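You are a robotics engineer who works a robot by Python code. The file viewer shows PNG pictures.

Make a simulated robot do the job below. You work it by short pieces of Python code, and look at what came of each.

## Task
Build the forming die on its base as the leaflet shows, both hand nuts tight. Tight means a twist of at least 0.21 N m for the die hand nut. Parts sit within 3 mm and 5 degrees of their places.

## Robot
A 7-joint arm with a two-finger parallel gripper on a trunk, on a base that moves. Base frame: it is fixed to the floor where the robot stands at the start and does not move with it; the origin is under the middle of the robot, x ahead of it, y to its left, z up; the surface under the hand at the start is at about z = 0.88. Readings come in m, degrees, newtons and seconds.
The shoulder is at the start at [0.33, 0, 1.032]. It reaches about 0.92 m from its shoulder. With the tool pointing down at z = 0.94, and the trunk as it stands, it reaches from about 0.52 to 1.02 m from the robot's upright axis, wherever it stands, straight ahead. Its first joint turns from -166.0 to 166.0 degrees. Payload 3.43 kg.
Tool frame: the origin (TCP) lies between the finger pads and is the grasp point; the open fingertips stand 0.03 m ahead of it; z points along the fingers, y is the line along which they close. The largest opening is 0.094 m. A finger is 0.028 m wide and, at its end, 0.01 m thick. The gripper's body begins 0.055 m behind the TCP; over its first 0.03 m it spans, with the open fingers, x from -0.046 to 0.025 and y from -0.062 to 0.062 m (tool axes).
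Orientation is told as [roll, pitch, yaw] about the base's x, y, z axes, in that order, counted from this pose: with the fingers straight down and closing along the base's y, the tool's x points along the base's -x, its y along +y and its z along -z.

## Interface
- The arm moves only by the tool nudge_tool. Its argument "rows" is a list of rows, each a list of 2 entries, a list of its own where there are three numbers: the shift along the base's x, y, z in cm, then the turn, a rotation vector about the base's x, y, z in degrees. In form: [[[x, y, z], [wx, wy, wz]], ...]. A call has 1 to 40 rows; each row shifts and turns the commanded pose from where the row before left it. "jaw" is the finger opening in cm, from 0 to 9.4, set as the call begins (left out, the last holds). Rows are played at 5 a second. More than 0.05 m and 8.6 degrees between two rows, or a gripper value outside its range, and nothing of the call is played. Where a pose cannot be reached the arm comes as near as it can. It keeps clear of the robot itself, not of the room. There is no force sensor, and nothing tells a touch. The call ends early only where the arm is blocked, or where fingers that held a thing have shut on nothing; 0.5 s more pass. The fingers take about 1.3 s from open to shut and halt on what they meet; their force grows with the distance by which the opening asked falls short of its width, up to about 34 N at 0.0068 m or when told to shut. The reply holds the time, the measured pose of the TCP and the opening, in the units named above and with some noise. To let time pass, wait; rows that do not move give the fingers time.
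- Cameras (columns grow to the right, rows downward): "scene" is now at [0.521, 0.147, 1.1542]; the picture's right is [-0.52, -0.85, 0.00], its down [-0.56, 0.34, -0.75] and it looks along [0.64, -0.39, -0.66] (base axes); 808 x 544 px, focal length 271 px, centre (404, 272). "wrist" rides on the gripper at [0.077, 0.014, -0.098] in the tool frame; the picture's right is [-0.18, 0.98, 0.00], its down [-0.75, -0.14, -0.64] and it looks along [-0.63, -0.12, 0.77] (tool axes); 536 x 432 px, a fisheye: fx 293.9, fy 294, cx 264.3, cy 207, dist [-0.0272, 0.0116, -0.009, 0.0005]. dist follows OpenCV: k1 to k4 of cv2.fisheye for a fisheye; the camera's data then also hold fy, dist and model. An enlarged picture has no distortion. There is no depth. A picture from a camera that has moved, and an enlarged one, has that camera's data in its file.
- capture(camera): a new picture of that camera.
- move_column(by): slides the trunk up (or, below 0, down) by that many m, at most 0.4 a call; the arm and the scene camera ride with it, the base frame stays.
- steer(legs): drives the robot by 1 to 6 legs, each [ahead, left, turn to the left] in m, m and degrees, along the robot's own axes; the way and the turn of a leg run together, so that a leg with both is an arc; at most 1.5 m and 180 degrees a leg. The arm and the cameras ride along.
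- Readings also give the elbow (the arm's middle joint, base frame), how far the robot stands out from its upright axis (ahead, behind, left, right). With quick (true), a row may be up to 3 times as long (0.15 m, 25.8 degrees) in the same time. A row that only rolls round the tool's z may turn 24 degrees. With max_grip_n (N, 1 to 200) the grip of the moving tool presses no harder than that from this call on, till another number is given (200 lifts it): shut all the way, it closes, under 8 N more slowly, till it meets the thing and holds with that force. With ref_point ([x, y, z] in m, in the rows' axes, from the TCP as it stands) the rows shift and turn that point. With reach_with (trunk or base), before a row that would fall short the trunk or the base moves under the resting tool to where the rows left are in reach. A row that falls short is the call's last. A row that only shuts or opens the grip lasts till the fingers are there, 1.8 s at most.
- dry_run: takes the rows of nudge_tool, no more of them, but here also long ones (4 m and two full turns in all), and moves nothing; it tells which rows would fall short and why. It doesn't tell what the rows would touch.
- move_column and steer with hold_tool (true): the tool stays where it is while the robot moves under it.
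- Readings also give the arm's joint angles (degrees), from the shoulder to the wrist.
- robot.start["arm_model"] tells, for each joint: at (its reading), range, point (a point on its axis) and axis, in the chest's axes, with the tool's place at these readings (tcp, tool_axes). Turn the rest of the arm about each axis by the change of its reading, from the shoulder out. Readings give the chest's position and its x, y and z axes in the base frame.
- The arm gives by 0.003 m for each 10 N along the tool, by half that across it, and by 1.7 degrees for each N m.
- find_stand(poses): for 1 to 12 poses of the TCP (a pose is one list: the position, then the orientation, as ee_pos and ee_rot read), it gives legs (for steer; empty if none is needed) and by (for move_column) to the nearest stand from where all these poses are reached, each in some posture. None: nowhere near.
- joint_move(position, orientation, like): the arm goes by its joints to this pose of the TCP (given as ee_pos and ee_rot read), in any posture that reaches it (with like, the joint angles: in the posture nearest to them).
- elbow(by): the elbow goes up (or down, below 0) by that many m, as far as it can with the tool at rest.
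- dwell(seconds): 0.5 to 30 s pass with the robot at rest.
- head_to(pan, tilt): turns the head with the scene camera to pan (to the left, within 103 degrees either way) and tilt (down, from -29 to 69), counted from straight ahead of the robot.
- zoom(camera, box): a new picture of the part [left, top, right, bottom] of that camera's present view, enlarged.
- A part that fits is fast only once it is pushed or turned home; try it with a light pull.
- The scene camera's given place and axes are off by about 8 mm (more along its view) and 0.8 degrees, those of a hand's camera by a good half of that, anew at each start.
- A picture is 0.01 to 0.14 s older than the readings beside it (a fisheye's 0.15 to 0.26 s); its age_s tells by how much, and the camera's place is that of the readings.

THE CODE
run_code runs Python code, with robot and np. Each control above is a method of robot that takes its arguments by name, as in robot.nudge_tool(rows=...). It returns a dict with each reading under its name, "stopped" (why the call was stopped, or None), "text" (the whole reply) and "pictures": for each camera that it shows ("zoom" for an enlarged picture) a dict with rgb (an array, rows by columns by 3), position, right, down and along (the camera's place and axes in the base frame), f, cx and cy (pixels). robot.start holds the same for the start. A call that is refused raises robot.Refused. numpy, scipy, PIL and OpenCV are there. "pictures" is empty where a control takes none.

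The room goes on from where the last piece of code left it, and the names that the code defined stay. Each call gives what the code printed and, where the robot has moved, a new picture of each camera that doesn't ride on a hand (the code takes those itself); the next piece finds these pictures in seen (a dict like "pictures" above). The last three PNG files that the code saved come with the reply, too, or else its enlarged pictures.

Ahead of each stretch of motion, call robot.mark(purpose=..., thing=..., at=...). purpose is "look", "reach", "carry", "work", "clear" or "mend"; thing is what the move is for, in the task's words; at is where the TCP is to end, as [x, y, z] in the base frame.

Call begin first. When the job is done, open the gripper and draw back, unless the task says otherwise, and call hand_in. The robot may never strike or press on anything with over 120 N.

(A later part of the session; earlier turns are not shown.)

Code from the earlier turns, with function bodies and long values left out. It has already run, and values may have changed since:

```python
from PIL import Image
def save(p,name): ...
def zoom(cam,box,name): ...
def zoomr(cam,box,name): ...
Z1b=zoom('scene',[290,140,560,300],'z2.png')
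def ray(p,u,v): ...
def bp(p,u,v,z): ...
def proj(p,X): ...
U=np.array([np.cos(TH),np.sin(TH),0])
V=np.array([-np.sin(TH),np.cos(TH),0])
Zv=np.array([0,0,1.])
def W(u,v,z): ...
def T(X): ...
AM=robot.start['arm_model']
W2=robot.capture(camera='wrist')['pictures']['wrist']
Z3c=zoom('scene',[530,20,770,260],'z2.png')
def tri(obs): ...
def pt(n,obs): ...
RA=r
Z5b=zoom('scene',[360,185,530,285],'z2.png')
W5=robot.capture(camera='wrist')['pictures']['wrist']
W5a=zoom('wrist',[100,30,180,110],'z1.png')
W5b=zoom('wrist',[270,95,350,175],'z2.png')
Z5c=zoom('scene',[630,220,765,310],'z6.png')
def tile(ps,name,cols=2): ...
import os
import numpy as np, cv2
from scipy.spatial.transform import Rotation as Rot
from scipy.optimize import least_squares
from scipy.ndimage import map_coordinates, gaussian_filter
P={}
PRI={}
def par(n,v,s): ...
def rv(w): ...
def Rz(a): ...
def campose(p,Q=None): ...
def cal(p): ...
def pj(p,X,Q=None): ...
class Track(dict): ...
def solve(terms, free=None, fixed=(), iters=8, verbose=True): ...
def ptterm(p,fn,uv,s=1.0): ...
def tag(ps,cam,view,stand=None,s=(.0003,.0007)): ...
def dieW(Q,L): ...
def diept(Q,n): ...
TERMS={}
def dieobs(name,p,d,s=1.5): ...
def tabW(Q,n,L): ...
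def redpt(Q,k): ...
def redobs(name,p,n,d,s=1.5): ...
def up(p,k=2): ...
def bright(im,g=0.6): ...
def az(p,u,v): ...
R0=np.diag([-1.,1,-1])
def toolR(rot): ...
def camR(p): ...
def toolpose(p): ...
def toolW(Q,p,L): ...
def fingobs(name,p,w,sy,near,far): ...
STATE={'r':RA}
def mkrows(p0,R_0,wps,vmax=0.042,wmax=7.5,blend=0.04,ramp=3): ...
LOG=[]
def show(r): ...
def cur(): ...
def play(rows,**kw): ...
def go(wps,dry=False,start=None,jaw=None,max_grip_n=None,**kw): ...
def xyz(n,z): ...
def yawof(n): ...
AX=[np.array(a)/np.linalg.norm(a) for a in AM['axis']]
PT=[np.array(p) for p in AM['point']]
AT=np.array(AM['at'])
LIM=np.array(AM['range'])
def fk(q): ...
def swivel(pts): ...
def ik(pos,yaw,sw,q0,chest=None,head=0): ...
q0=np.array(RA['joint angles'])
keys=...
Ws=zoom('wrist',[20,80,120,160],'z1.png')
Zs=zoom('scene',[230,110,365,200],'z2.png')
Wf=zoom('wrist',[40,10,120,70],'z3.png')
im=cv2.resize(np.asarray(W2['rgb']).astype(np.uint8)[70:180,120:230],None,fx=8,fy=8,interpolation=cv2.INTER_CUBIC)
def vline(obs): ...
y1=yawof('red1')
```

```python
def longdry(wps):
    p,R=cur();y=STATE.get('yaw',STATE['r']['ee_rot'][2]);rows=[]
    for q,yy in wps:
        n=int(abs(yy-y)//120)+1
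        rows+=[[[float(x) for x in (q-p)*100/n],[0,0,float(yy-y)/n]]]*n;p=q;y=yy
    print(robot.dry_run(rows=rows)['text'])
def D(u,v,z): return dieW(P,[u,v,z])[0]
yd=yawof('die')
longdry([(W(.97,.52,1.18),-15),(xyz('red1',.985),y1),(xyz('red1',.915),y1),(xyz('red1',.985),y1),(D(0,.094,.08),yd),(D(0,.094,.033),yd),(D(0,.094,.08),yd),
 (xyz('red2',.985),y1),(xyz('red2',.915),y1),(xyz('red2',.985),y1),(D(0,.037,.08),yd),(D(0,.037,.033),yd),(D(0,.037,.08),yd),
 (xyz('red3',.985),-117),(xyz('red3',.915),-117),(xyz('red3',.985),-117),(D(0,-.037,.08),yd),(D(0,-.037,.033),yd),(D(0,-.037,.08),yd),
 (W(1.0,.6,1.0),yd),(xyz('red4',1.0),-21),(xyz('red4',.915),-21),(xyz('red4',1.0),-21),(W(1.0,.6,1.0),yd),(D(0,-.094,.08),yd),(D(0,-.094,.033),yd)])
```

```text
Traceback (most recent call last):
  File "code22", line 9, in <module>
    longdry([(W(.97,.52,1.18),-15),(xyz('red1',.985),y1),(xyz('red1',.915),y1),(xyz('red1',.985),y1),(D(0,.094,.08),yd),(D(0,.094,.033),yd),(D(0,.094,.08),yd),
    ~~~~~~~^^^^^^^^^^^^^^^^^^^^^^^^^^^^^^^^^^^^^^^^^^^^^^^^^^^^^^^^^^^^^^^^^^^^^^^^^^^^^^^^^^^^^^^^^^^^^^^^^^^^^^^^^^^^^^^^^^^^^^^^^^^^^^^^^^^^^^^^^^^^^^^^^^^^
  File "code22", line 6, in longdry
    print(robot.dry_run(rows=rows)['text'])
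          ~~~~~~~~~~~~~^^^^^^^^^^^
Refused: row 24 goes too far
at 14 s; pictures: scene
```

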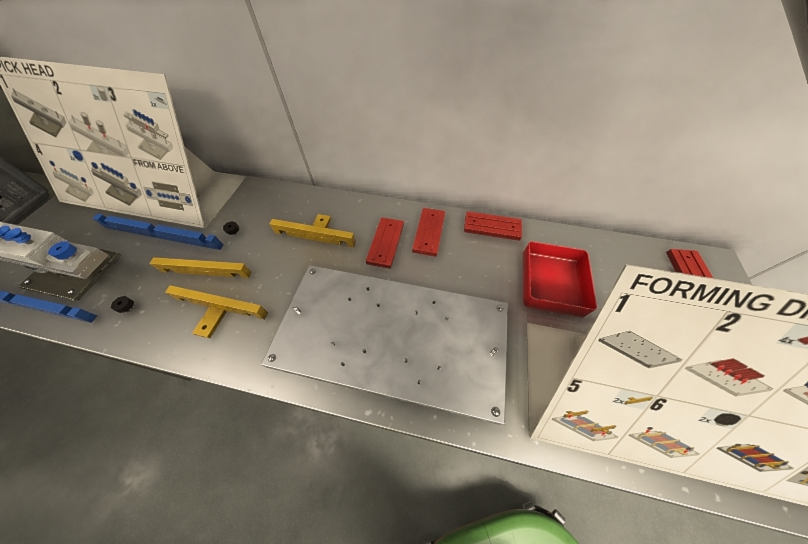

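```python
longdry([(W(.97,.52,1.18),-15),(xyz('red1',.985),y1),(xyz('red1',.915),y1),(xyz('red1',.985),y1),(D(0,.094,.08),yd),(D(0,.094,.033),yd),(D(0,.094,.08),yd),
 (xyz('red2',.985),y1),(xyz('red2',.915),y1),(xyz('red2',.985),y1),(D(0,.037,.08),yd),(D(0,.037,.033),yd),(D(0,.037,.08),yd),
 (xyz('red3',.985),-117),(xyz('red3',.915),-117),(xyz('red3',.985),-117),(D(0,-.037,.08),yd),(D(0,-.037,.033),yd),(D(0,-.037,.08),yd),
 (W(1.0,.6,1.0),yd),(xyz('red4',1.0),-21),(xyz('red4',.915),-21)])
```

```text
every row is in reach
at 14 s; pictures: scene
```

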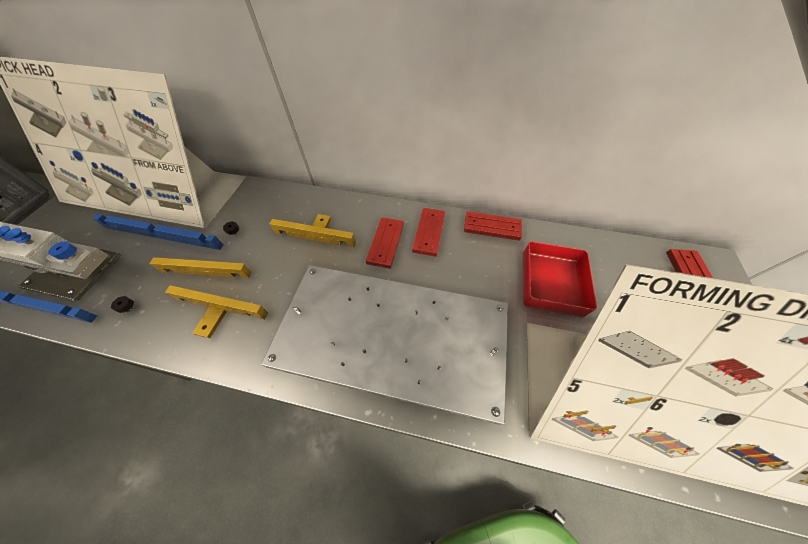

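```python
robot.mark(purpose='reach',thing='first red die plate',at=[float(x) for x in xyz('red1',.914)])
r=go([(W(.97,.52,1.18),-15),(xyz('red1',.975),y1)],blend=.15,jaw=7.0)
print(r['text']);print(xyz('red1',.975),y1)
NV=[10]
def snap(cam='wrist',name=None):
    p=robot.capture(camera=cam)['pictures'][cam];NV[0]+=1
    tag([p],cam,f'v{NV[0]}',STATE.get('stand'),(.0003,.0007) if cam=='wrist' else (.0007,.001));p['r']={k:v for k,v in STATE['r'].items() if k!='pictures'};STATE[cam]=p
    if name: Image.fromarray(up(p)).save(name)
    return p
W6=snap('wrist','w0.png')
t,R=toolpose(W6);print(t,Rot.from_matrix(R@R0.T).as_euler('xyz',degrees=True))
```

```text
t 17.8 uvz [0.9628 0.7875 0.9753] rot [0.0, -0.2, -27.0] w 0.0702 q [-51.1, 78.9, 86.9, 70.9, -78.5, -89.1, 7.6] elbow [0.635  0.7703 1.1914]  
t: 17.8
ee_pos: [1.2168, 0.2582, 0.9753]
ee_rot: [0.0, -0.2, -27.0]
grip_width: 0.0702
joint angles: [-51.1, 78.9, 86.9, 70.9, -78.5, -89.1, 7.6]
elbow: [0.9176, 0.3933, 1.1914]
joints allow a turn about the tool's z of: [160.0, -180.0]
trunk travel left (down, up): [-0.457, 0.153]
robot x, y, heading: [0.3296, 0.1315, 0.2]
stands out: [0.949, 0.45, 0.334, 0.329]
chest position: [0.6595, 0.1322, 1.2614]
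chest axes: [[1.0, 0.003, -0.0002], [-0.003, 1.0, -0.0001], [0.0002, 0.0001, 1.0]]
head pan, tilt: [-15.0, 58.1]
[1.2178 0.2562 0.975 ] -27.04198150281356
[1.2178 0.2564 0.9747] [ -0.0002  -0.1908 -27.0138]
at 18 s; pictures: scene, w0.png
```

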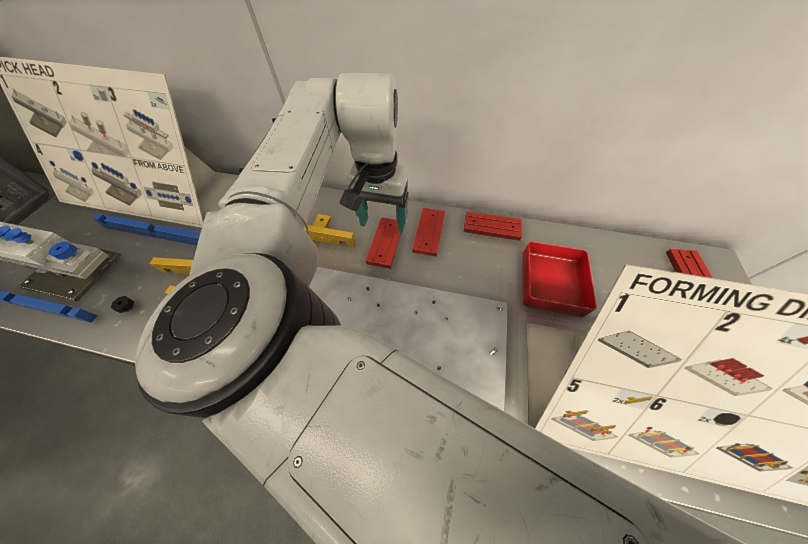

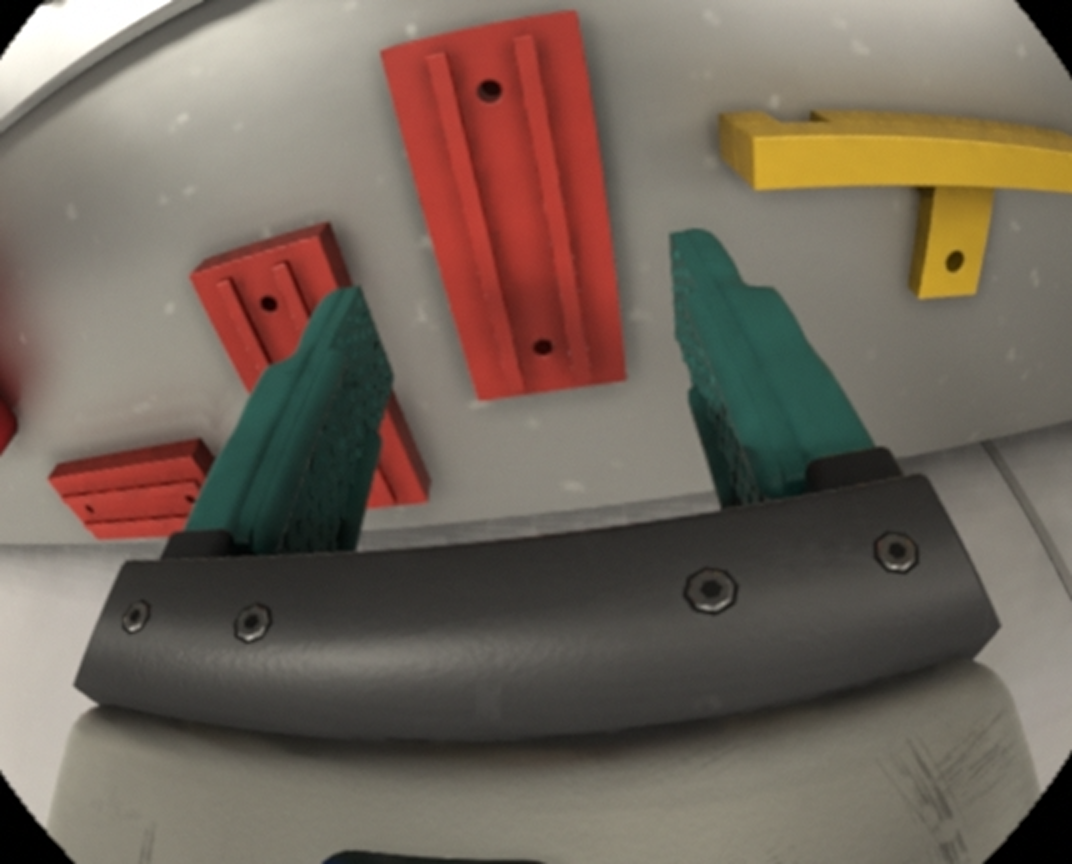

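```python
def zoomat(X,cam='wrist',m=12,minw=0):
    p=STATE[cam];uv=pj(p,X);H,Wd=p['rgb'].shape[:2]
    lo=uv.min(0)-m;hi=uv.max(0)+m;c=(lo+hi)/2;h=np.maximum((hi-lo)/2,minw/2)
    return zoombox([max(0,c[0]-h[0]),max(0,c[1]-h[1]),min(Wd,c[0]+h[0]),min(H,c[1]+h[1])],cam)
def zoombox(b,cam='wrist'):
    p=STATE[cam];z=robot.zoom(camera=cam,box=[int(round(x)) for x in b])['pictures']['zoom']
    tag([z],cam,p['view'],p['stand']);z['r']=p['r'];return z
def boxedges(b,skipbottom=False,toponly=False):
    x0,x1,y0,y1,z0,z1=b;c=[(x0,y0),(x1,y0),(x1,y1),(x0,y1)];E=[]
    for i in range(4): E.append([c[i]+(z1,),c[(i+1)%4]+(z1,)])
    if toponly: return E
    for i in range(4): E.append([c[i]+(z0,),c[i]+(z1,)])
    if not skipbottom:
        for i in range(4): E.append([c[i]+(z0,),c[(i+1)%4]+(z0,)])
    return E
def circ(x,y,z,r,n=12):
    a=np.arange(n)*2*np.pi/n;E=[]
    for t in a:
        c,s=np.cos(t),np.sin(t);e=1e-4
        E.append([(x+r*c+e*s,y+r*s-e*c,z),(x+r*c-e*s,y+r*s+e*c,z)])
    return E
def redM(Q):
    a,b,h,hx,rl,ry,rw,rh,hr=Q['redD'];B=[(-a,a,-b,b,0,h),(-rl,rl,ry-rw,ry+rw,h,h+rh),(-rl,rl,-ry-rw,-ry+rw,h,h+rh)]
    return np.array(boxedges(B[0])+circ(hx,0,h,hr)+circ(-hx,0,h,hr)),B
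def hit(o,X,b,g=-2e-4):
    d=X-o;d=np.where(np.abs(d)<1e-12,1e-12,d);lo=np.array(b[0::2])-g;hi=np.array(b[1::2])+g
    t0=(lo-o)/d;t1=(hi-o)/d;tn=np.minimum(t0,t1).max(1);tf=np.maximum(t0,t1).min(1)
    return (tn<tf)&(tn<0.9995)&(tf>0)
def frame(fn,Q=None):
    M=fn(P if Q is None else Q,np.vstack([np.zeros(3),np.eye(3)]));return M[0],(M[1:]-M[0]).T
def gripboxes(w):
    B=[(-.046,.028,-.064,.064,-.09,-.055)]
    for s in(1,-1):
        for (t0,t1,z0,z1,xw) in[(0,.011,-.055,.03,.014),(-.001,.019,-.055,.012,.016)]:
            ys=sorted([s*(w/2+t0),s*(w/2+t1)]);B.append((-xw,xw,ys[0],ys[1],z0,z1))
    return B
def edgeterm(p,model,fn,win=12,step=14,occ=(),thr=2.5,s=1.0,keep=None):
    E,B=model(P);o,_=campose(p);H,Wd=p['rgb'].shape[:2]
    a=pj(p,fn(P,E[:,0]));b=pj(p,fn(P,E[:,1]));I=[];Ts=[]
    for i in range(len(E)):
        n=int(min(max(1,np.linalg.norm(a[i]-b[i])//step),150));I+=[i]*n;Ts+=list((np.arange(n)+.5)/n)
    I=np.array(I);Ts=np.array(Ts)[:,None]
    def geo(Q,I,Ts):
        E=model(Q)[0];L=E[I,0]*(1-Ts)+E[I,1]*Ts;return L,E[I,1]-E[I,0]
    L,dL=geo(P,I,Ts);X=fn(P,L);uv=pj(p,X);tg=pj(p,fn(P,L+dL/np.linalg.norm(dL,axis=1)[:,None]*1e-4))-uv
    tg/=np.linalg.norm(tg,axis=1)[:,None]+1e-12;nm=np.c_[-tg[:,1],tg[:,0]]
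    ok=(uv[:,0]>win)&(uv[:,0]<Wd-win)&(uv[:,1]>win)&(uv[:,1]<H-win)
    if keep is not None: ok&=keep(L)
    for m,f,g in [(model,fn,-2e-4)]+[(m,f,5e-4) for m,f in occ]:
        t,R=frame(f)
        for bx in m(P)[1]: ok&=~hit((o-t)@R,(X-t)@R,bx,g)
    if p['cam']=='wrist':
        t,R=frame(lambda Q,L:toolW(Q,p,L))
        for bx in gripboxes(p['r']['grip_width'] if 'r' in p else .0942): ok&=~hit((o-t)@R,(X-t)@R,bx,1e-3)
    if '_im' not in p: p['_im']=gaussian_filter(np.asarray(p['rgb']).astype(float),(1,1,0))
    im=p['_im'];ds=np.arange(-win,win+.01,.5);keepi=[];meas=[]
    for k in np.where(ok)[0]:
        G=uv[k]+ds[:,None,None]*nm[k]+np.arange(-2,3)[None,:,None]*tg[k]*(1.5 if np.linalg.norm(dL[k])>1e-3 else .5)-(0 if p.get('model') else .5)
        pr=np.stack([map_coordinates(im[...,c],[G[...,1],G[...,0]],order=1,mode='nearest').mean(1) for c in range(3)],1)
        g=np.linalg.norm(np.gradient(pr,axis=0),axis=1)*2
        pk=[j for j in range(1,len(g)-1) if g[j]>=g[j-1] and g[j]>g[j+1] and g[j]>thr]
        if not pk: continue
        j=max(pk,key=lambda j:g[j]**.5*np.exp(-.5*(ds[j]/(win*.6))**2))
        off=ds[j]+.25*(g[j-1]-g[j+1])/(g[j-1]-2*g[j]+g[j+1]);keepi.append(k);meas.append(uv[k]+off*nm[k])
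    keepi=np.array(keepi,int);meas=np.array(meas).reshape(-1,2);I=I[keepi];Ts=Ts[keepi];nm=nm[keepi]
    sc=s*max(1,np.sqrt(len(I)/12))
    def f(Q): return ((pj(p,fn(Q,geo(Q,I,Ts)[0]),Q)-meas)*nm).sum(1)/sc
    f.meas=meas;f.p=p;f.sc=sc;f.c=1.2*s/sc;f.model=model;f.fn=fn
    return f
def tabF(n): return lambda Q,L:tabW(Q,n,L)
def draw(p,items=(),terms=(),k=1,g=0.75):
    im=bright(up(p,k),g).copy();o=0.5 if p.get('model') else 0
    for model,fn in items:
        for e in model(P)[0]:
            uv=(pj(p,fn(P,np.linspace(e[0],e[1],12)))+o)*k-.5
            if np.abs(uv).max()<2e4: cv2.polylines(im,[np.round(uv*16).astype(np.int32)],False,(0,255,0),1,cv2.LINE_AA,4)
    for f in terms:
        for m in f.meas: cv2.circle(im,tuple(np.round(((m+o)*k-.5)*16).astype(int).tolist()),20,(255,0,255),-1,cv2.LINE_AA,4)
    return im
def fit(specs,wins=(14,7,4),free=None,verbose=False,alone=False,**kw):
    for w in wins:
        for n,(p,m,fn,*o) in specs.items(): TERMS[n]=edgeterm(p,m,fn,win=w,**{**kw,**(o[0] if o else {})})
        sd=solve({n:TERMS[n] for n in specs} if alone else TERMS,free=free,iters=4,verbose=verbose if w==wins[-1] else False)
    print({n:(len(TERMS[n].meas),round(float(np.median(np.abs(TERMS[n](P)))*TERMS[n].sc),2)) for n in specs if len(TERMS[n].meas)})
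    return sd
def showfit(names,fname='t1.png',cols=2): tile([draw(TERMS[n].p,[(TERMS[n].model,TERMS[n].fn)],[TERMS[n]]) for n in names],fname,cols)
za=zoombox([180,0,310,115]);zb=zoombox([205,95,325,210])
F1l=zoombox([135,125,225,215]);F1r=zoombox([300,100,390,190])
S6=snap('scene');Z6=zoombox([300,60,470,270],'scene');save(Z6,'z1.png')
for p in (Z5b,Z5c): pass
specs={'r1a':(za,redM,tabF('red1')),'r1b':(zb,redM,tabF('red1')),'r1f':(W6,redM,tabF('red1'),dict(s=.5,step=6)),'r2f':(W6,redM,tabF('red2'),dict(s=.5,step=6)),
'r1s':(Z5b,redM,tabF('red1')),'r2s':(Z5b,redM,tabF('red2')),'r3s':(Z5b,redM,tabF('red3')),'r4w':(W5a,redM,tabF('red4')),'r3w':(W5b,redM,tabF('red3'))}
import time;t0=time.time()
fit(specs,wins=(10,5,3),verbose=['scene','wrist','fing','die','dieD','tz','redD','red1','red2','red3','red4',W6['view']]);print(time.time()-t0)
showfit(['r1a','r1b','r4w','r3w']);tile([bright(up(F1l,1)),bright(up(F1r,1))],'t2.png')
```

```text
die [1002.05  292.3   900.84 -474.94] +- [0.7  0.59 1.46 1.64]
dieD [103.81 203.88  44.98  36.81  94.14  74.    65.93 180.21   9.53  26.73] +- [0.29 0.42 0.16 0.26 0.29 0.22 0.26 0.39 0.72 0.56]
fing [13.79  1.4  30.04] +- [0.16 0.5  0.4 ]
red1 [1217.38  255.3  -475.73] +- [0.62 0.52 1.78]
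red2 [1221.65  149.72 -474.52] +- [0.64 0.57 3.27]
red3 [1198.94    0.35 1105.48] +- [0.72 0.56 3.16]
red4 [ 961.23 -345.85 -361.53] +- [0.96 0.81 3.63]
redD [64.91 27.89 13.28 45.1  52.   10.5   2.    3.    3.42] +- [0.13 0.06 0.29 0.14 5.   3.   1.   2.   0.09]
scene [  1.87  -1.26 -18.29  -0.41  -7.41   1.33] +- [0.9  1.2  1.61 1.59 1.43 1.41]
tz [881.95] +- [1.37]
v11 [-0.01  0.03 -0.02  0.06  0.22  0.24] +- [0.29 0.29 0.29 0.69 0.68 0.68]
wrist [ 2.04  2.42 10.97 -3.49  0.5  -1.27] +- [0.19 0.39 1.43 1.28 1.13 1.28]
{'r1a': (115, 0.33), 'r1b': (119, 0.2), 'r1f': (130, 0.47), 'r2f': (68, 0.29), 'r1s': (95, 0.23), 'r2s': (92, 0.33), 'r3s': (95, 0.25), 'r4w': (117, 0.16), 'r3w': (127, 0.17)}
0.8576259613037109
at 18 s; pictures: z1.png, t1.png, t2.png
```

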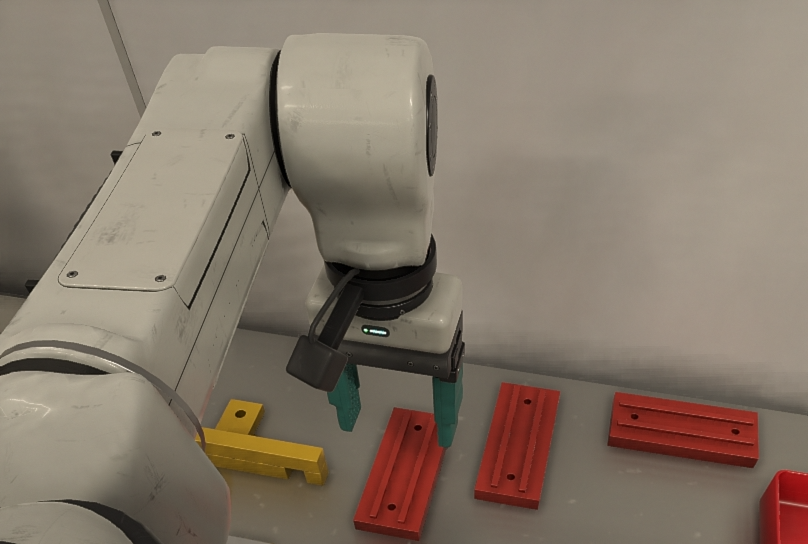

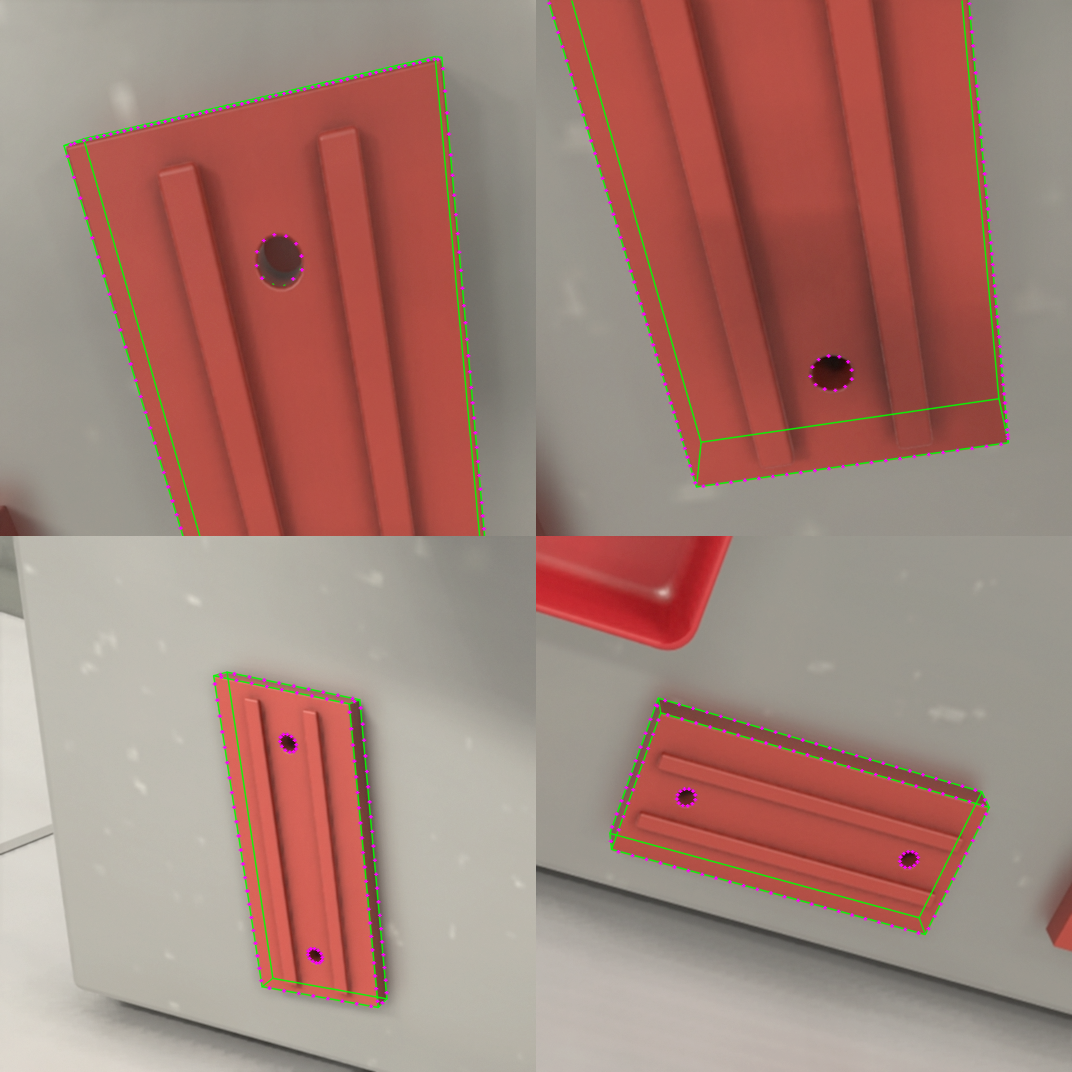

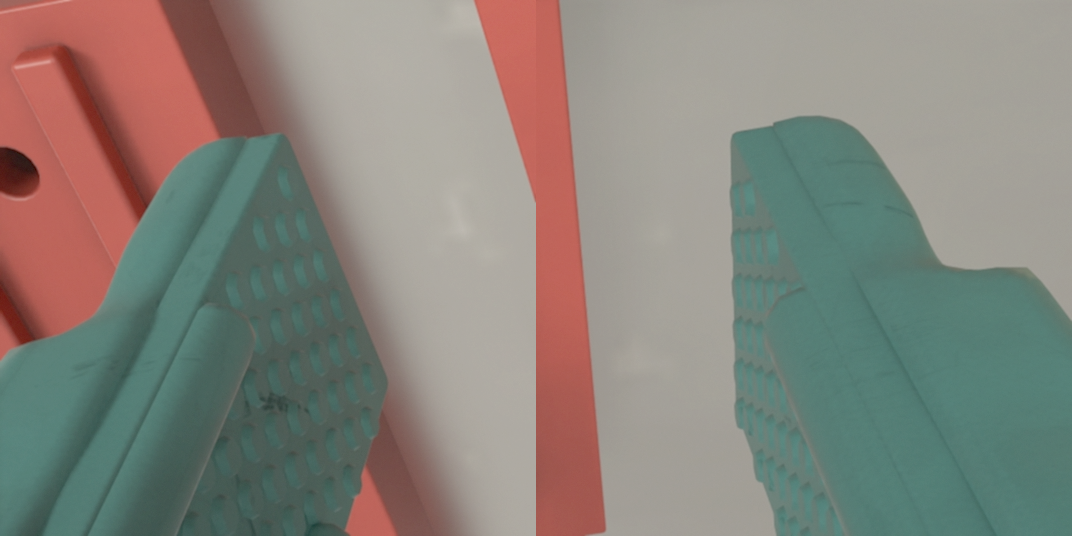

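```python
fingobs('f1l',F1l,.0702,-1,(285,132),(389,381))
TERMS['f1r']=ptterm(F1r,lambda Q:toolW(Q,F1r,[[Q['fing'][0],.0351+Q['fing'][1],Q['fing'][2]]]),[(195,133)],1.5)
P['redD'][4:8]=[.059,.0115,.0025,.003];PRI['redD'][0][4:8]=P['redD'][4:8]
GL=['scene','wrist','fing','die','dieD','tz','redD']
solve(TERMS,verbose=GL+['red1'])
for n in ('f0l','f0r','f1l','f1r'): print(TERMS[n](P)*1.5)
def gripM(w): return lambda Q:(np.array(sum([boxedges(b) for b in gripboxes(w)],[])),gripboxes(w))
Z6b=zoombox([315,150,450,240],'scene')
Image.fromarray(draw(Z6b,[(gripM(.0702),lambda Q,L:toolW(Q,W6,L))])).save('t1.png');save(Z6b,'t2.png')
print(pj(Z6b,toolW(P,W6,[[s*.014,sy*.0361,.03] for s in(1,-1) for sy in (1,-1)])))
```

```text
die [1002.39  291.97  900.03 -474.6 ] +- [0.57 0.52 1.18 1.52]
dieD [103.8  203.83  44.97  36.8   94.11  73.99  65.91 180.17   9.53  26.72] +- [0.29 0.41 0.16 0.26 0.29 0.22 0.26 0.39 0.72 0.56]
fing [13.68  1.02 30.03] +- [0.12 0.3  0.4 ]
red1 [1217.72  255.04 -475.3 ] +- [0.5  0.43 1.65]
redD [64.91 27.89 13.28 45.1  59.   11.5   2.5   3.    3.42] +- [0.13 0.06 0.29 0.14 5.   3.   1.   2.   0.09]
scene [  2.13  -0.96 -17.39  -0.39  -7.46   1.06] +- [0.88 1.17 1.29 1.59 1.39 1.31]
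tz [881.16] +- [1.06]
wrist [ 2.07  2.25 11.88 -3.62  0.5  -1.83] +- [0.17 0.35 1.02 1.21 1.08 1.11]
[ 0.0247  0.4059  0.5021 -1.6101]
[-1.461  -0.796   0.2819  2.5787]
[ 0.1388  0.8554 -0.4517  0.572 ]
[ 0.5498 -0.9227]
[[297.5674 463.9789]
 [498.8947 497.2265]
 [320.1071 405.6405]
 [516.7208 437.179 ]]
at 18 s; pictures: t1.png, t2.png
```

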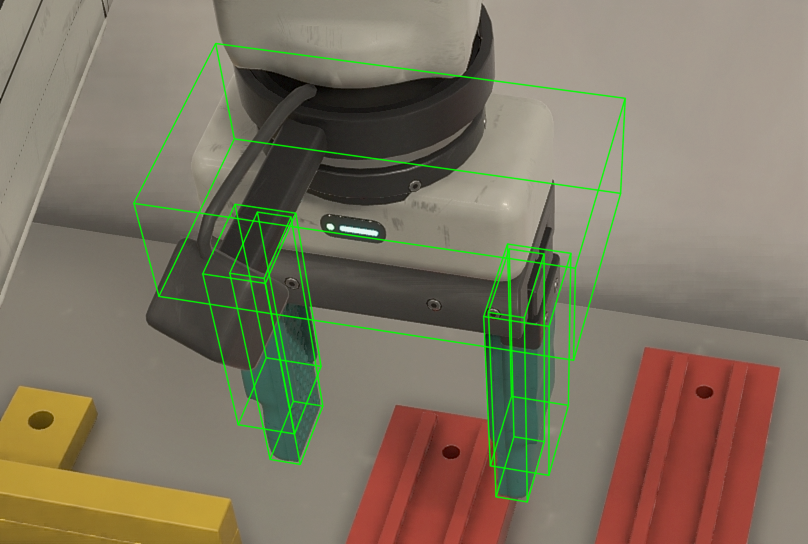

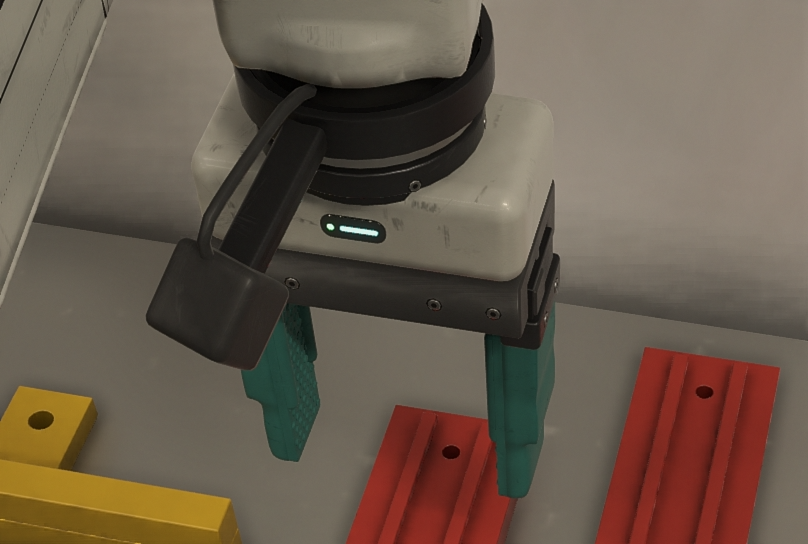

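```python
def cur():
    p=STATE.get('wrist')
    if p is None or p['r']['t']!=STATE['r']['t']: p=snap()
    return frame(lambda Q,L:toolW(Q,p,L))
def eul(R): return Rot.from_matrix(R@R0.T).as_euler('xyz',degrees=True)
def report(tgt=None):
    t,R=cur();print('  tool uvz',T(t),'rpy',eul(R).round(2),'' if tgt is None else f'err mm {(T(t-tgt)*1000).round(2)}')
def grip(jaw,**kw): return play([[[0,0,0],[0,0,0]]],jaw=jaw,**kw)
def mark(pu,th,at): robot.mark(purpose=pu,thing=th,at=[float(x) for x in at])
tg=xyz('red1',P['tz'][0]+.0335)
go([(tg,yawof('red1'))],vmax=.025);report(tg)
W7=STATE['wrist']
za=zoombox([170,0,330,140]);zb=zoombox([205,140,345,270])
fit({'r1c':(za,redM,tabF('red1')),'r1d':(zb,redM,tabF('red1'))},verbose=GL+['red1',W7['view']]);showfit(['r1c','r1d'])
report(xyz('red1',P['tz'][0]+.0335))
grip(0);report(tg);W8=snap('wrist','w0.png')
```

```text
t 19.3 uvz [0.9648 0.7845 0.9143] rot [0.0, -0.2, -27.5] w 0.0702 q [-50.2, 74.4, 89.8, 67.7, -75.5, -84.1, 9.4] elbow [0.6374 0.7599 1.1644]  
  tool uvz [0.9652 0.7853 0.9145] rpy [ -0.04  -0.07 -27.49] err mm [ 0.13  0.16 -0.16]
die [1002.38  291.98  900.01 -474.59] +- [0.54 0.5  1.16 1.52]
dieD [103.8  203.84  44.97  36.8   94.12  74.    65.91 180.18   9.53  26.72] +- [0.29 0.41 0.16 0.26 0.29 0.22 0.26 0.38 0.72 0.56]
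fing [13.68  1.02 30.03] +- [0.12 0.3  0.4 ]
red1 [1217.72  255.06 -475.28] +- [0.47 0.39 1.63]
redD [64.91 27.89 13.28 45.1  59.   11.5   2.5   3.    3.42] +- [0.13 0.06 0.29 0.13 5.   3.   1.   2.   0.09]
scene [  2.12  -0.95 -17.39  -0.39  -7.47   1.05] +- [0.87 1.15 1.29 1.59 1.38 1.31]
tz [881.14] +- [1.03]
v13 [ 0.   -0.01  0.01 -0.01 -0.   -0.01] +- [0.26 0.25 0.27 0.69 0.69 0.69]
wrist [ 2.07  2.25 11.88 -3.6   0.51 -1.83] +- [0.17 0.35 1.01 1.17 1.05 1.1 ]
{'r1d': (3, 0.25)}
  tool uvz [0.9653 0.7853 0.9145] rpy [ -0.04  -0.07 -27.49] err mm [ 0.15  0.13 -0.13]
t 20.9 uvz [0.9663 0.786  0.9154] rot [0.0, -0.2, -27.5] w 0.0557 q [-50.1, 74.4, 89.8, 67.5, -75.4, -84.2, 9.6] elbow [0.637  0.7604 1.1612]  
  tool uvz [0.9642 0.7857 0.9138] rpy [  0.07   0.04 -27.52] err mm [-0.95  0.52 -0.83]
at 21 s; pictures: scene, t1.png, w0.png
```

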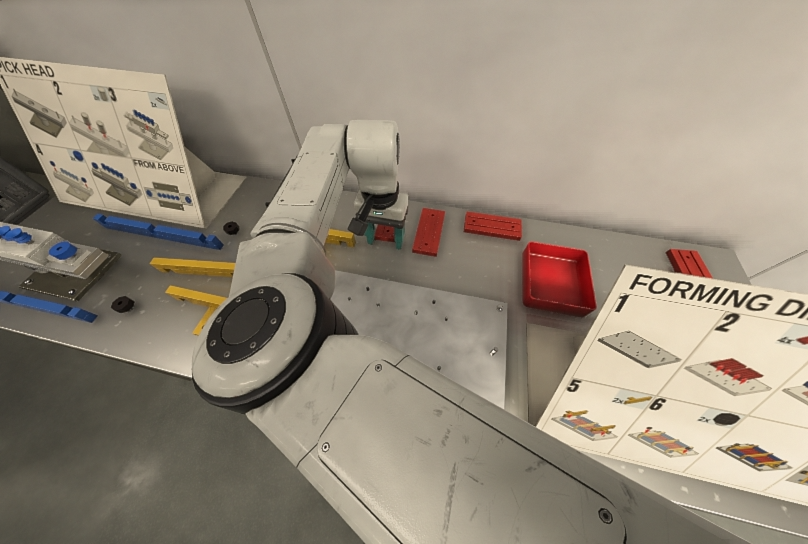

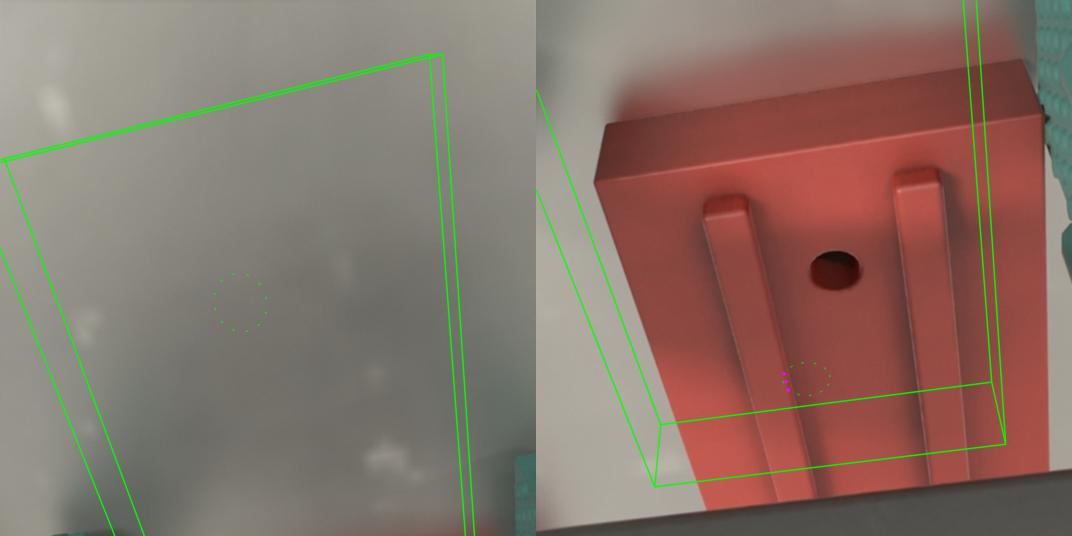

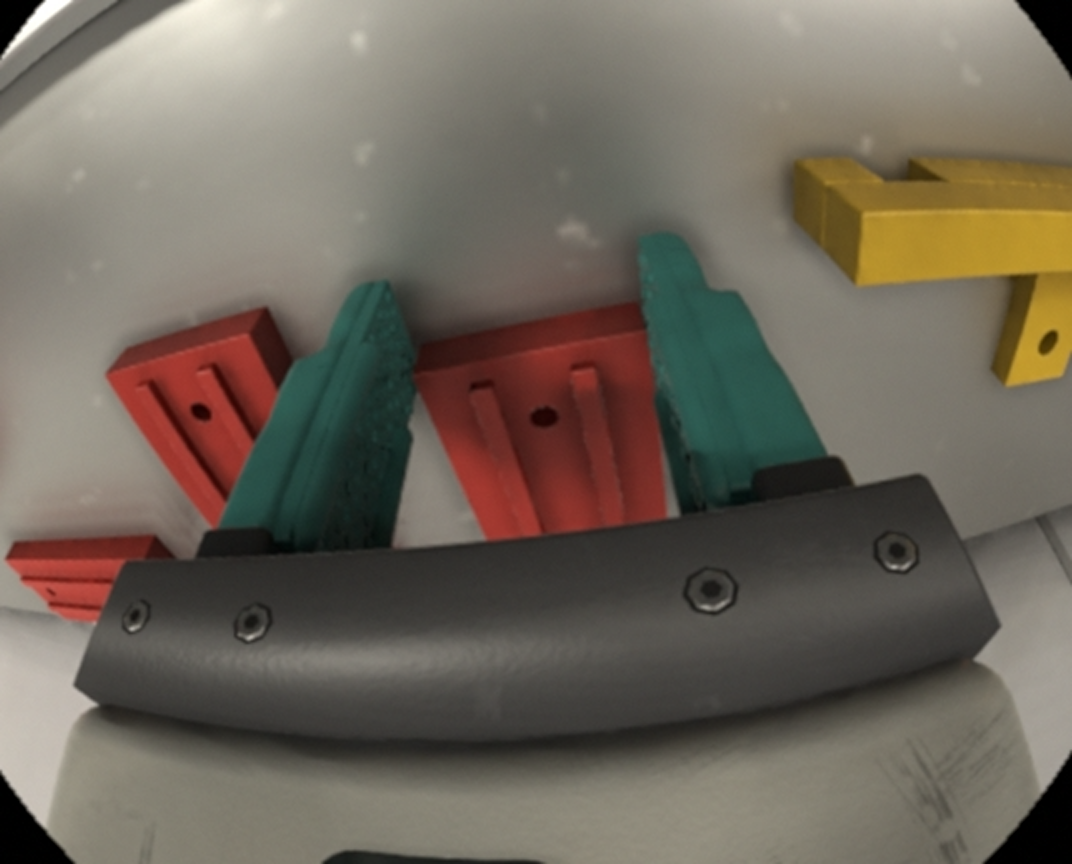

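```python
del TERMS['r1c'],TERMS['r1d']
h=bp(cal(zb),835-536,271,P['tz'][0]+.0133);print(T(h))
par('red1b',list((h+U*.045)[:2])+[P['red1'][2]],[.02,.02,.2])
redobs('r1bp',zb,'red1b',dict(hm=(299,271),tmm=(58,183),tmp=(506,114),bmm=(71,124),bmp=(487,58)))
solve(TERMS,free=['red1b'])
z2=zoombox([40,140,160,260])
fit({'r1d':(zb,redM,tabF('red1b')),'r2g':(z2,redM,tabF('red2')),'r2h':(W7,redM,tabF('red2'),dict(s=.5,step=6))},verbose=GL+['red1b','red2',W7['view'],W8['view']]);showfit(['r1d','r2g'])
print(T(xyz('red1b',0)),yawof('red1b'))
S8=snap('scene');save(zoombox([300,150,470,270],'scene'),'z1.png')
print(LOG[-2][2]['text'])
```

```text
[0.9906 0.7922 0.8944]
red1b [1283.65  228.75 -480.98] +- [0.15 0.22 3.95]
die [1002.11  292.06  898.9  -474.27] +- [0.52 0.49 1.12 1.51]
dieD [103.89 204.    45.02  36.82  94.18  74.08  65.96 180.32   9.57  26.75] +- [0.29 0.4  0.16 0.26 0.29 0.22 0.26 0.38 0.72 0.56]
fing [13.68  0.98 30.01] +- [0.12 0.3  0.4 ]
red1b [1284.01  228.24 -481.28] +- [0.48 0.42 2.75]
red2 [1222.    149.5  -472.44] +- [0.44 0.45 2.42]
redD [65.06 27.93 13.45 45.12 59.   11.5   2.5   3.    3.42] +- [0.11 0.06 0.12 0.11 5.   3.   1.   2.   0.07]
scene [  1.98  -0.12 -16.94  -0.14  -7.46   0.57] +- [0.87 1.14 1.28 1.59 1.38 1.3 ]
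tz [879.89] +- [0.98]
v13 [-0.29 -0.05  0.11 -0.13  0.21 -0.22] +- [0.21 0.25 0.23 0.66 0.68 0.68]
v15 [ 0.45 -0.21  0.34 -0.43 -0.3   0.25] +- [0.21 0.25 0.24 0.66 0.68 0.68]
wrist [ 2.18  2.28 12.02 -3.16 -0.11 -2.58] +- [0.16 0.35 1.01 1.1  1.02 1.07]
{'r1d': (99, 0.23), 'r2g': (85, 0.25), 'r2h': (45, 0.2)}
[1.0363 0.7917 0.    ] -27.575330433221772
t: 19.3
ee_pos: [1.2171, 0.2546, 0.9143]
ee_rot: [0.0, -0.2, -27.5]
grip_width: 0.0702
joint angles: [-50.2, 74.4, 89.8, 67.7, -75.5, -84.1, 9.4]
elbow: [0.9149, 0.3829, 1.1644]
joints allow a turn about the tool's z of: [160.0, -200.0]
trunk travel left (down, up): [-0.457, 0.153]
robot x, y, heading: [0.3296, 0.1315, 0.2]
stands out: [0.951, 0.45, 0.325, 0.329]
chest position: [0.6588, 0.1326, 1.2609]
chest axes: [[1.0, 0.003, -0.0002], [-0.003, 1.0, -0.0001], [0.0002, 0.0001, 1.0]]
head pan, tilt: [-15.0, 58.1]
at 21 s; pictures: t1.png, z1.png
```

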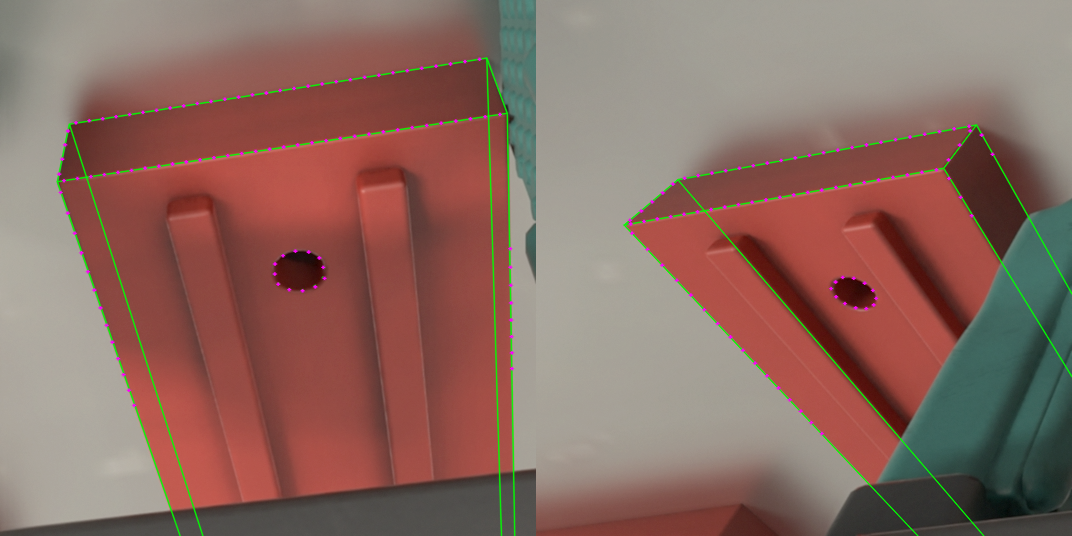

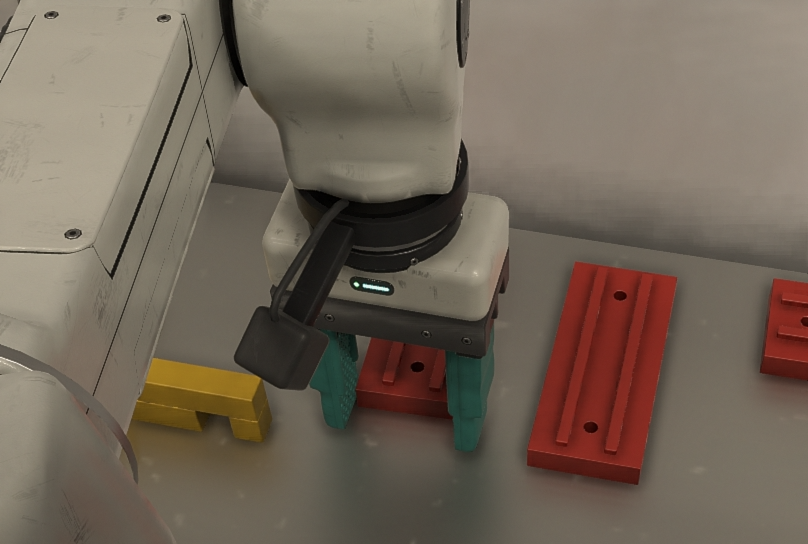

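```python
par('red1c',P['red1b'],[.02,.02,.2]);P['red1c'][:2]-=V[:2]*.005
zb=zoombox([205,140,345,270])
fit({'r1e':(zb,redM,tabF('red1c'))},wins=(25,14,7,4),free=['red1c'],alone=True);print(T(xyz('red1c',0)),yawof('red1c'))
tg=xyz('red1c',P['tz'][0]+.034)
mark('mend','first red die plate',tg)
rows=[[[0,0,0],[0,0,0]]]*3+mkrows(*cur(),[(tg,yawof('red1c'))],vmax=.025)
print(robot.dry_run(rows=rows)['text'])
showfit(['r1e'],'t2.png',1)
assert len(TERMS['r1e'].meas)>50 and np.median(np.abs(TERMS['r1e'](P)))*TERMS['r1e'].sc<.7
grip(7.2)
go([(tg,yawof('red1c'))],vmax=.025);report(tg)
W9=STATE['wrist'];Image.fromarray(draw(W9,[(redM,tabF('red1c'))],k=2)).save('w0.png')
```

```text
{'r1e': (82, 0.08)}
[1.0365 0.7884 0.    ] -24.777972517198346
every row is in reach
t 21.7 uvz [0.9646 0.787  0.9147] rot [0.0, -0.2, -27.5] w 0.0718 q [-50.1, 74.4, 89.8, 67.4, -75.5, -84.2, 9.6] elbow [0.637  0.7604 1.1612]  
t 23.4 uvz [1.0354 0.7871 0.9144] rot [-0.1, 0.5, -24.9] w 0.0718 q [-36.4, 74.8, 85.5, 47.7, -75.6, -83.5, 13.5] elbow [0.717  0.7239 1.1675]  
  tool uvz [1.0349 0.7868 0.9142] rpy [ -0.01   0.45 -24.87] err mm [-1.63 -1.64  0.31]
at 23 s; pictures: scene, t2.png, w0.png
```

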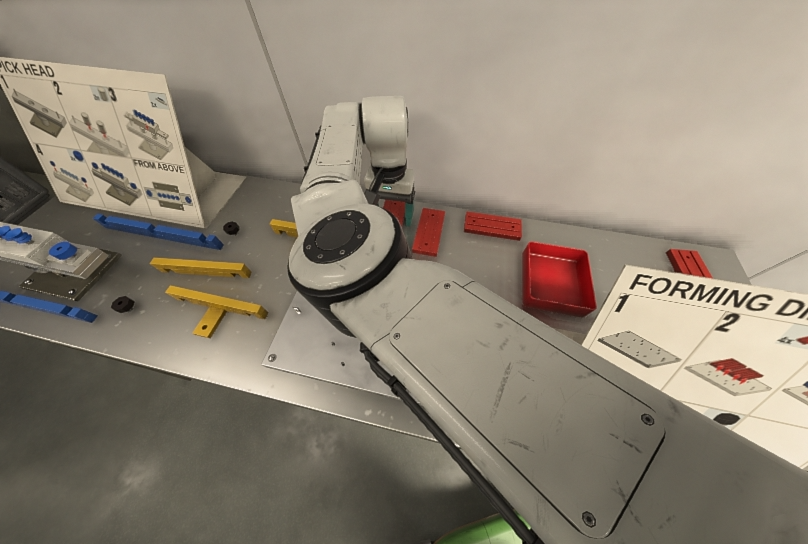

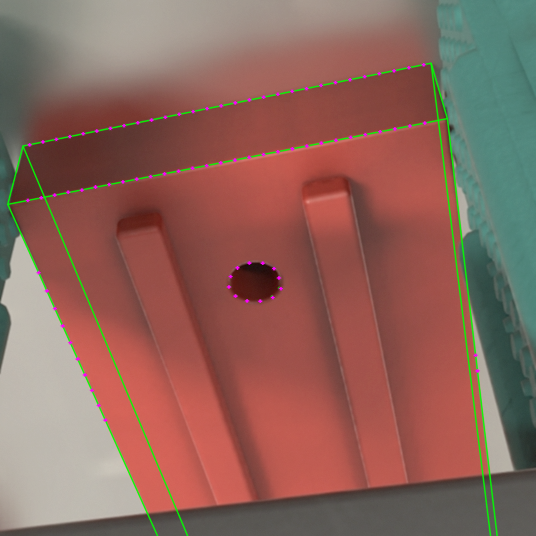

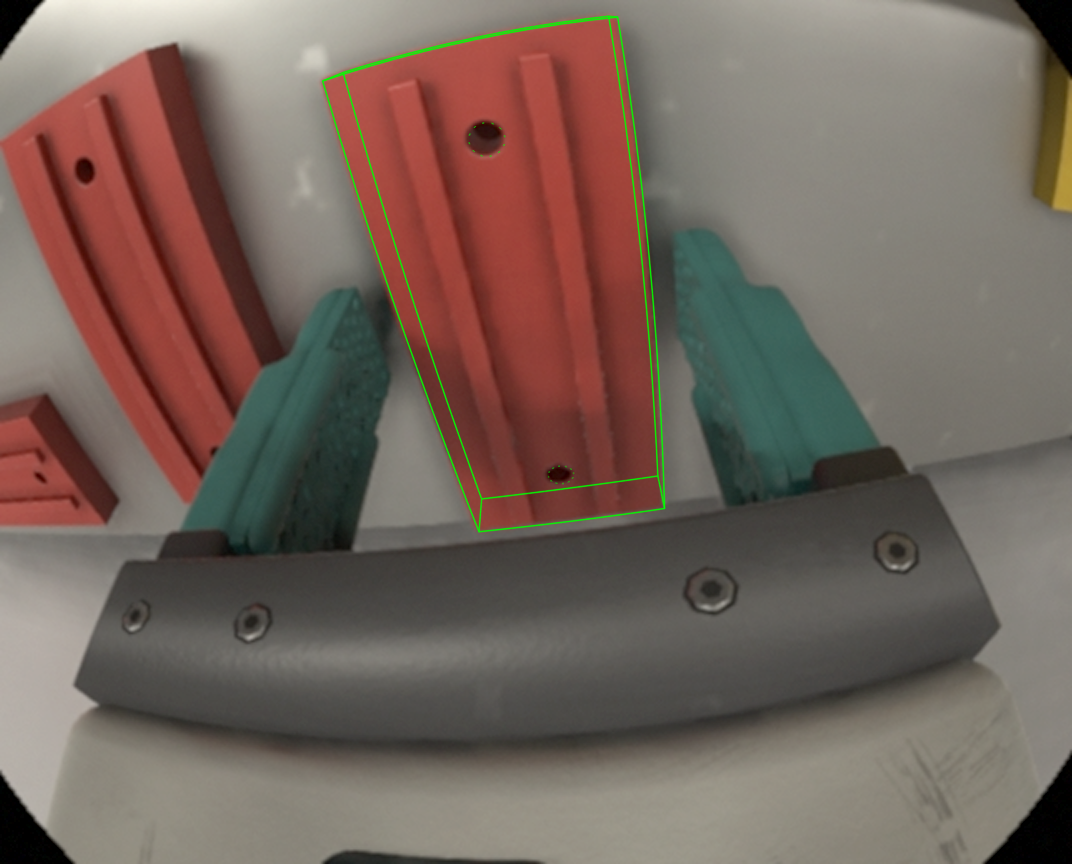

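```python
BA=[150,0,320,140];BB=[205,140,345,275]
za=zoombox(BA);zb=zoombox(BB);z2=zoombox([0,15,140,190])
fit({'r1g':(za,redM,tabF('red1c')),'r1h':(zb,redM,tabF('red1c')),'r2i':(z2,redM,tabF('red2'))},verbose=['wrist','tz','redD',W9['view']])
tg=D(0,P['dieD'][4],.022+.034);yd=yawof('die')
mark('carry','first red die plate',D(0,P['dieD'][4],.034))
grip(0)
t,R=cur()
go([(t+[0,0,.075]-U*.005,eul(R)[2]),(tg+[0,0,.035],yd),(tg,yd)],blend=[.04,.02]);report(tg)
W10=STATE['wrist'];Image.fromarray(up(W10)).save('w0.png')
```

```text
redD [65.03 27.92 13.44 45.09 59.   11.5   2.5   3.    3.47] +- [0.1  0.05 0.1  0.1  5.   3.   1.   2.   0.05]
tz [880.05] +- [0.96]
v18 [ 0.1   0.02 -0.3   0.14  0.03  0.01] +- [0.2  0.2  0.19 0.67 0.65 0.65]
wrist [ 2.18  2.27 12.1  -3.16 -0.13 -2.58] +- [0.15 0.34 1.   1.03 0.95 1.03]
{'r1g': (115, 0.65), 'r1h': (69, 0.1), 'r2i': (61, 0.17)}
t 24.6 uvz [1.037  0.7869 0.915 ] rot [0.0, 0.4, -24.4] w 0.0555 q [-36.3, 74.8, 85.3, 47.4, -75.5, -83.6, 13.3] elbow [0.7158 0.7268 1.1654]  
t 27.4 uvz [0.7565 0.8117 0.9548] rot [-0.2, -0.1, -27.1] w 0.0555 q [-83.9, 76.6, 92.8, 98.3, -76.4, -89.3, 12.5] elbow [0.4312 0.7678 1.1739]  
  tool uvz [0.7564 0.8119 0.9546] rpy [ -0.18   0.05 -27.17] err mm [ 0.   -1.41 -0.43]
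at 27 s; pictures: scene, w0.png
```

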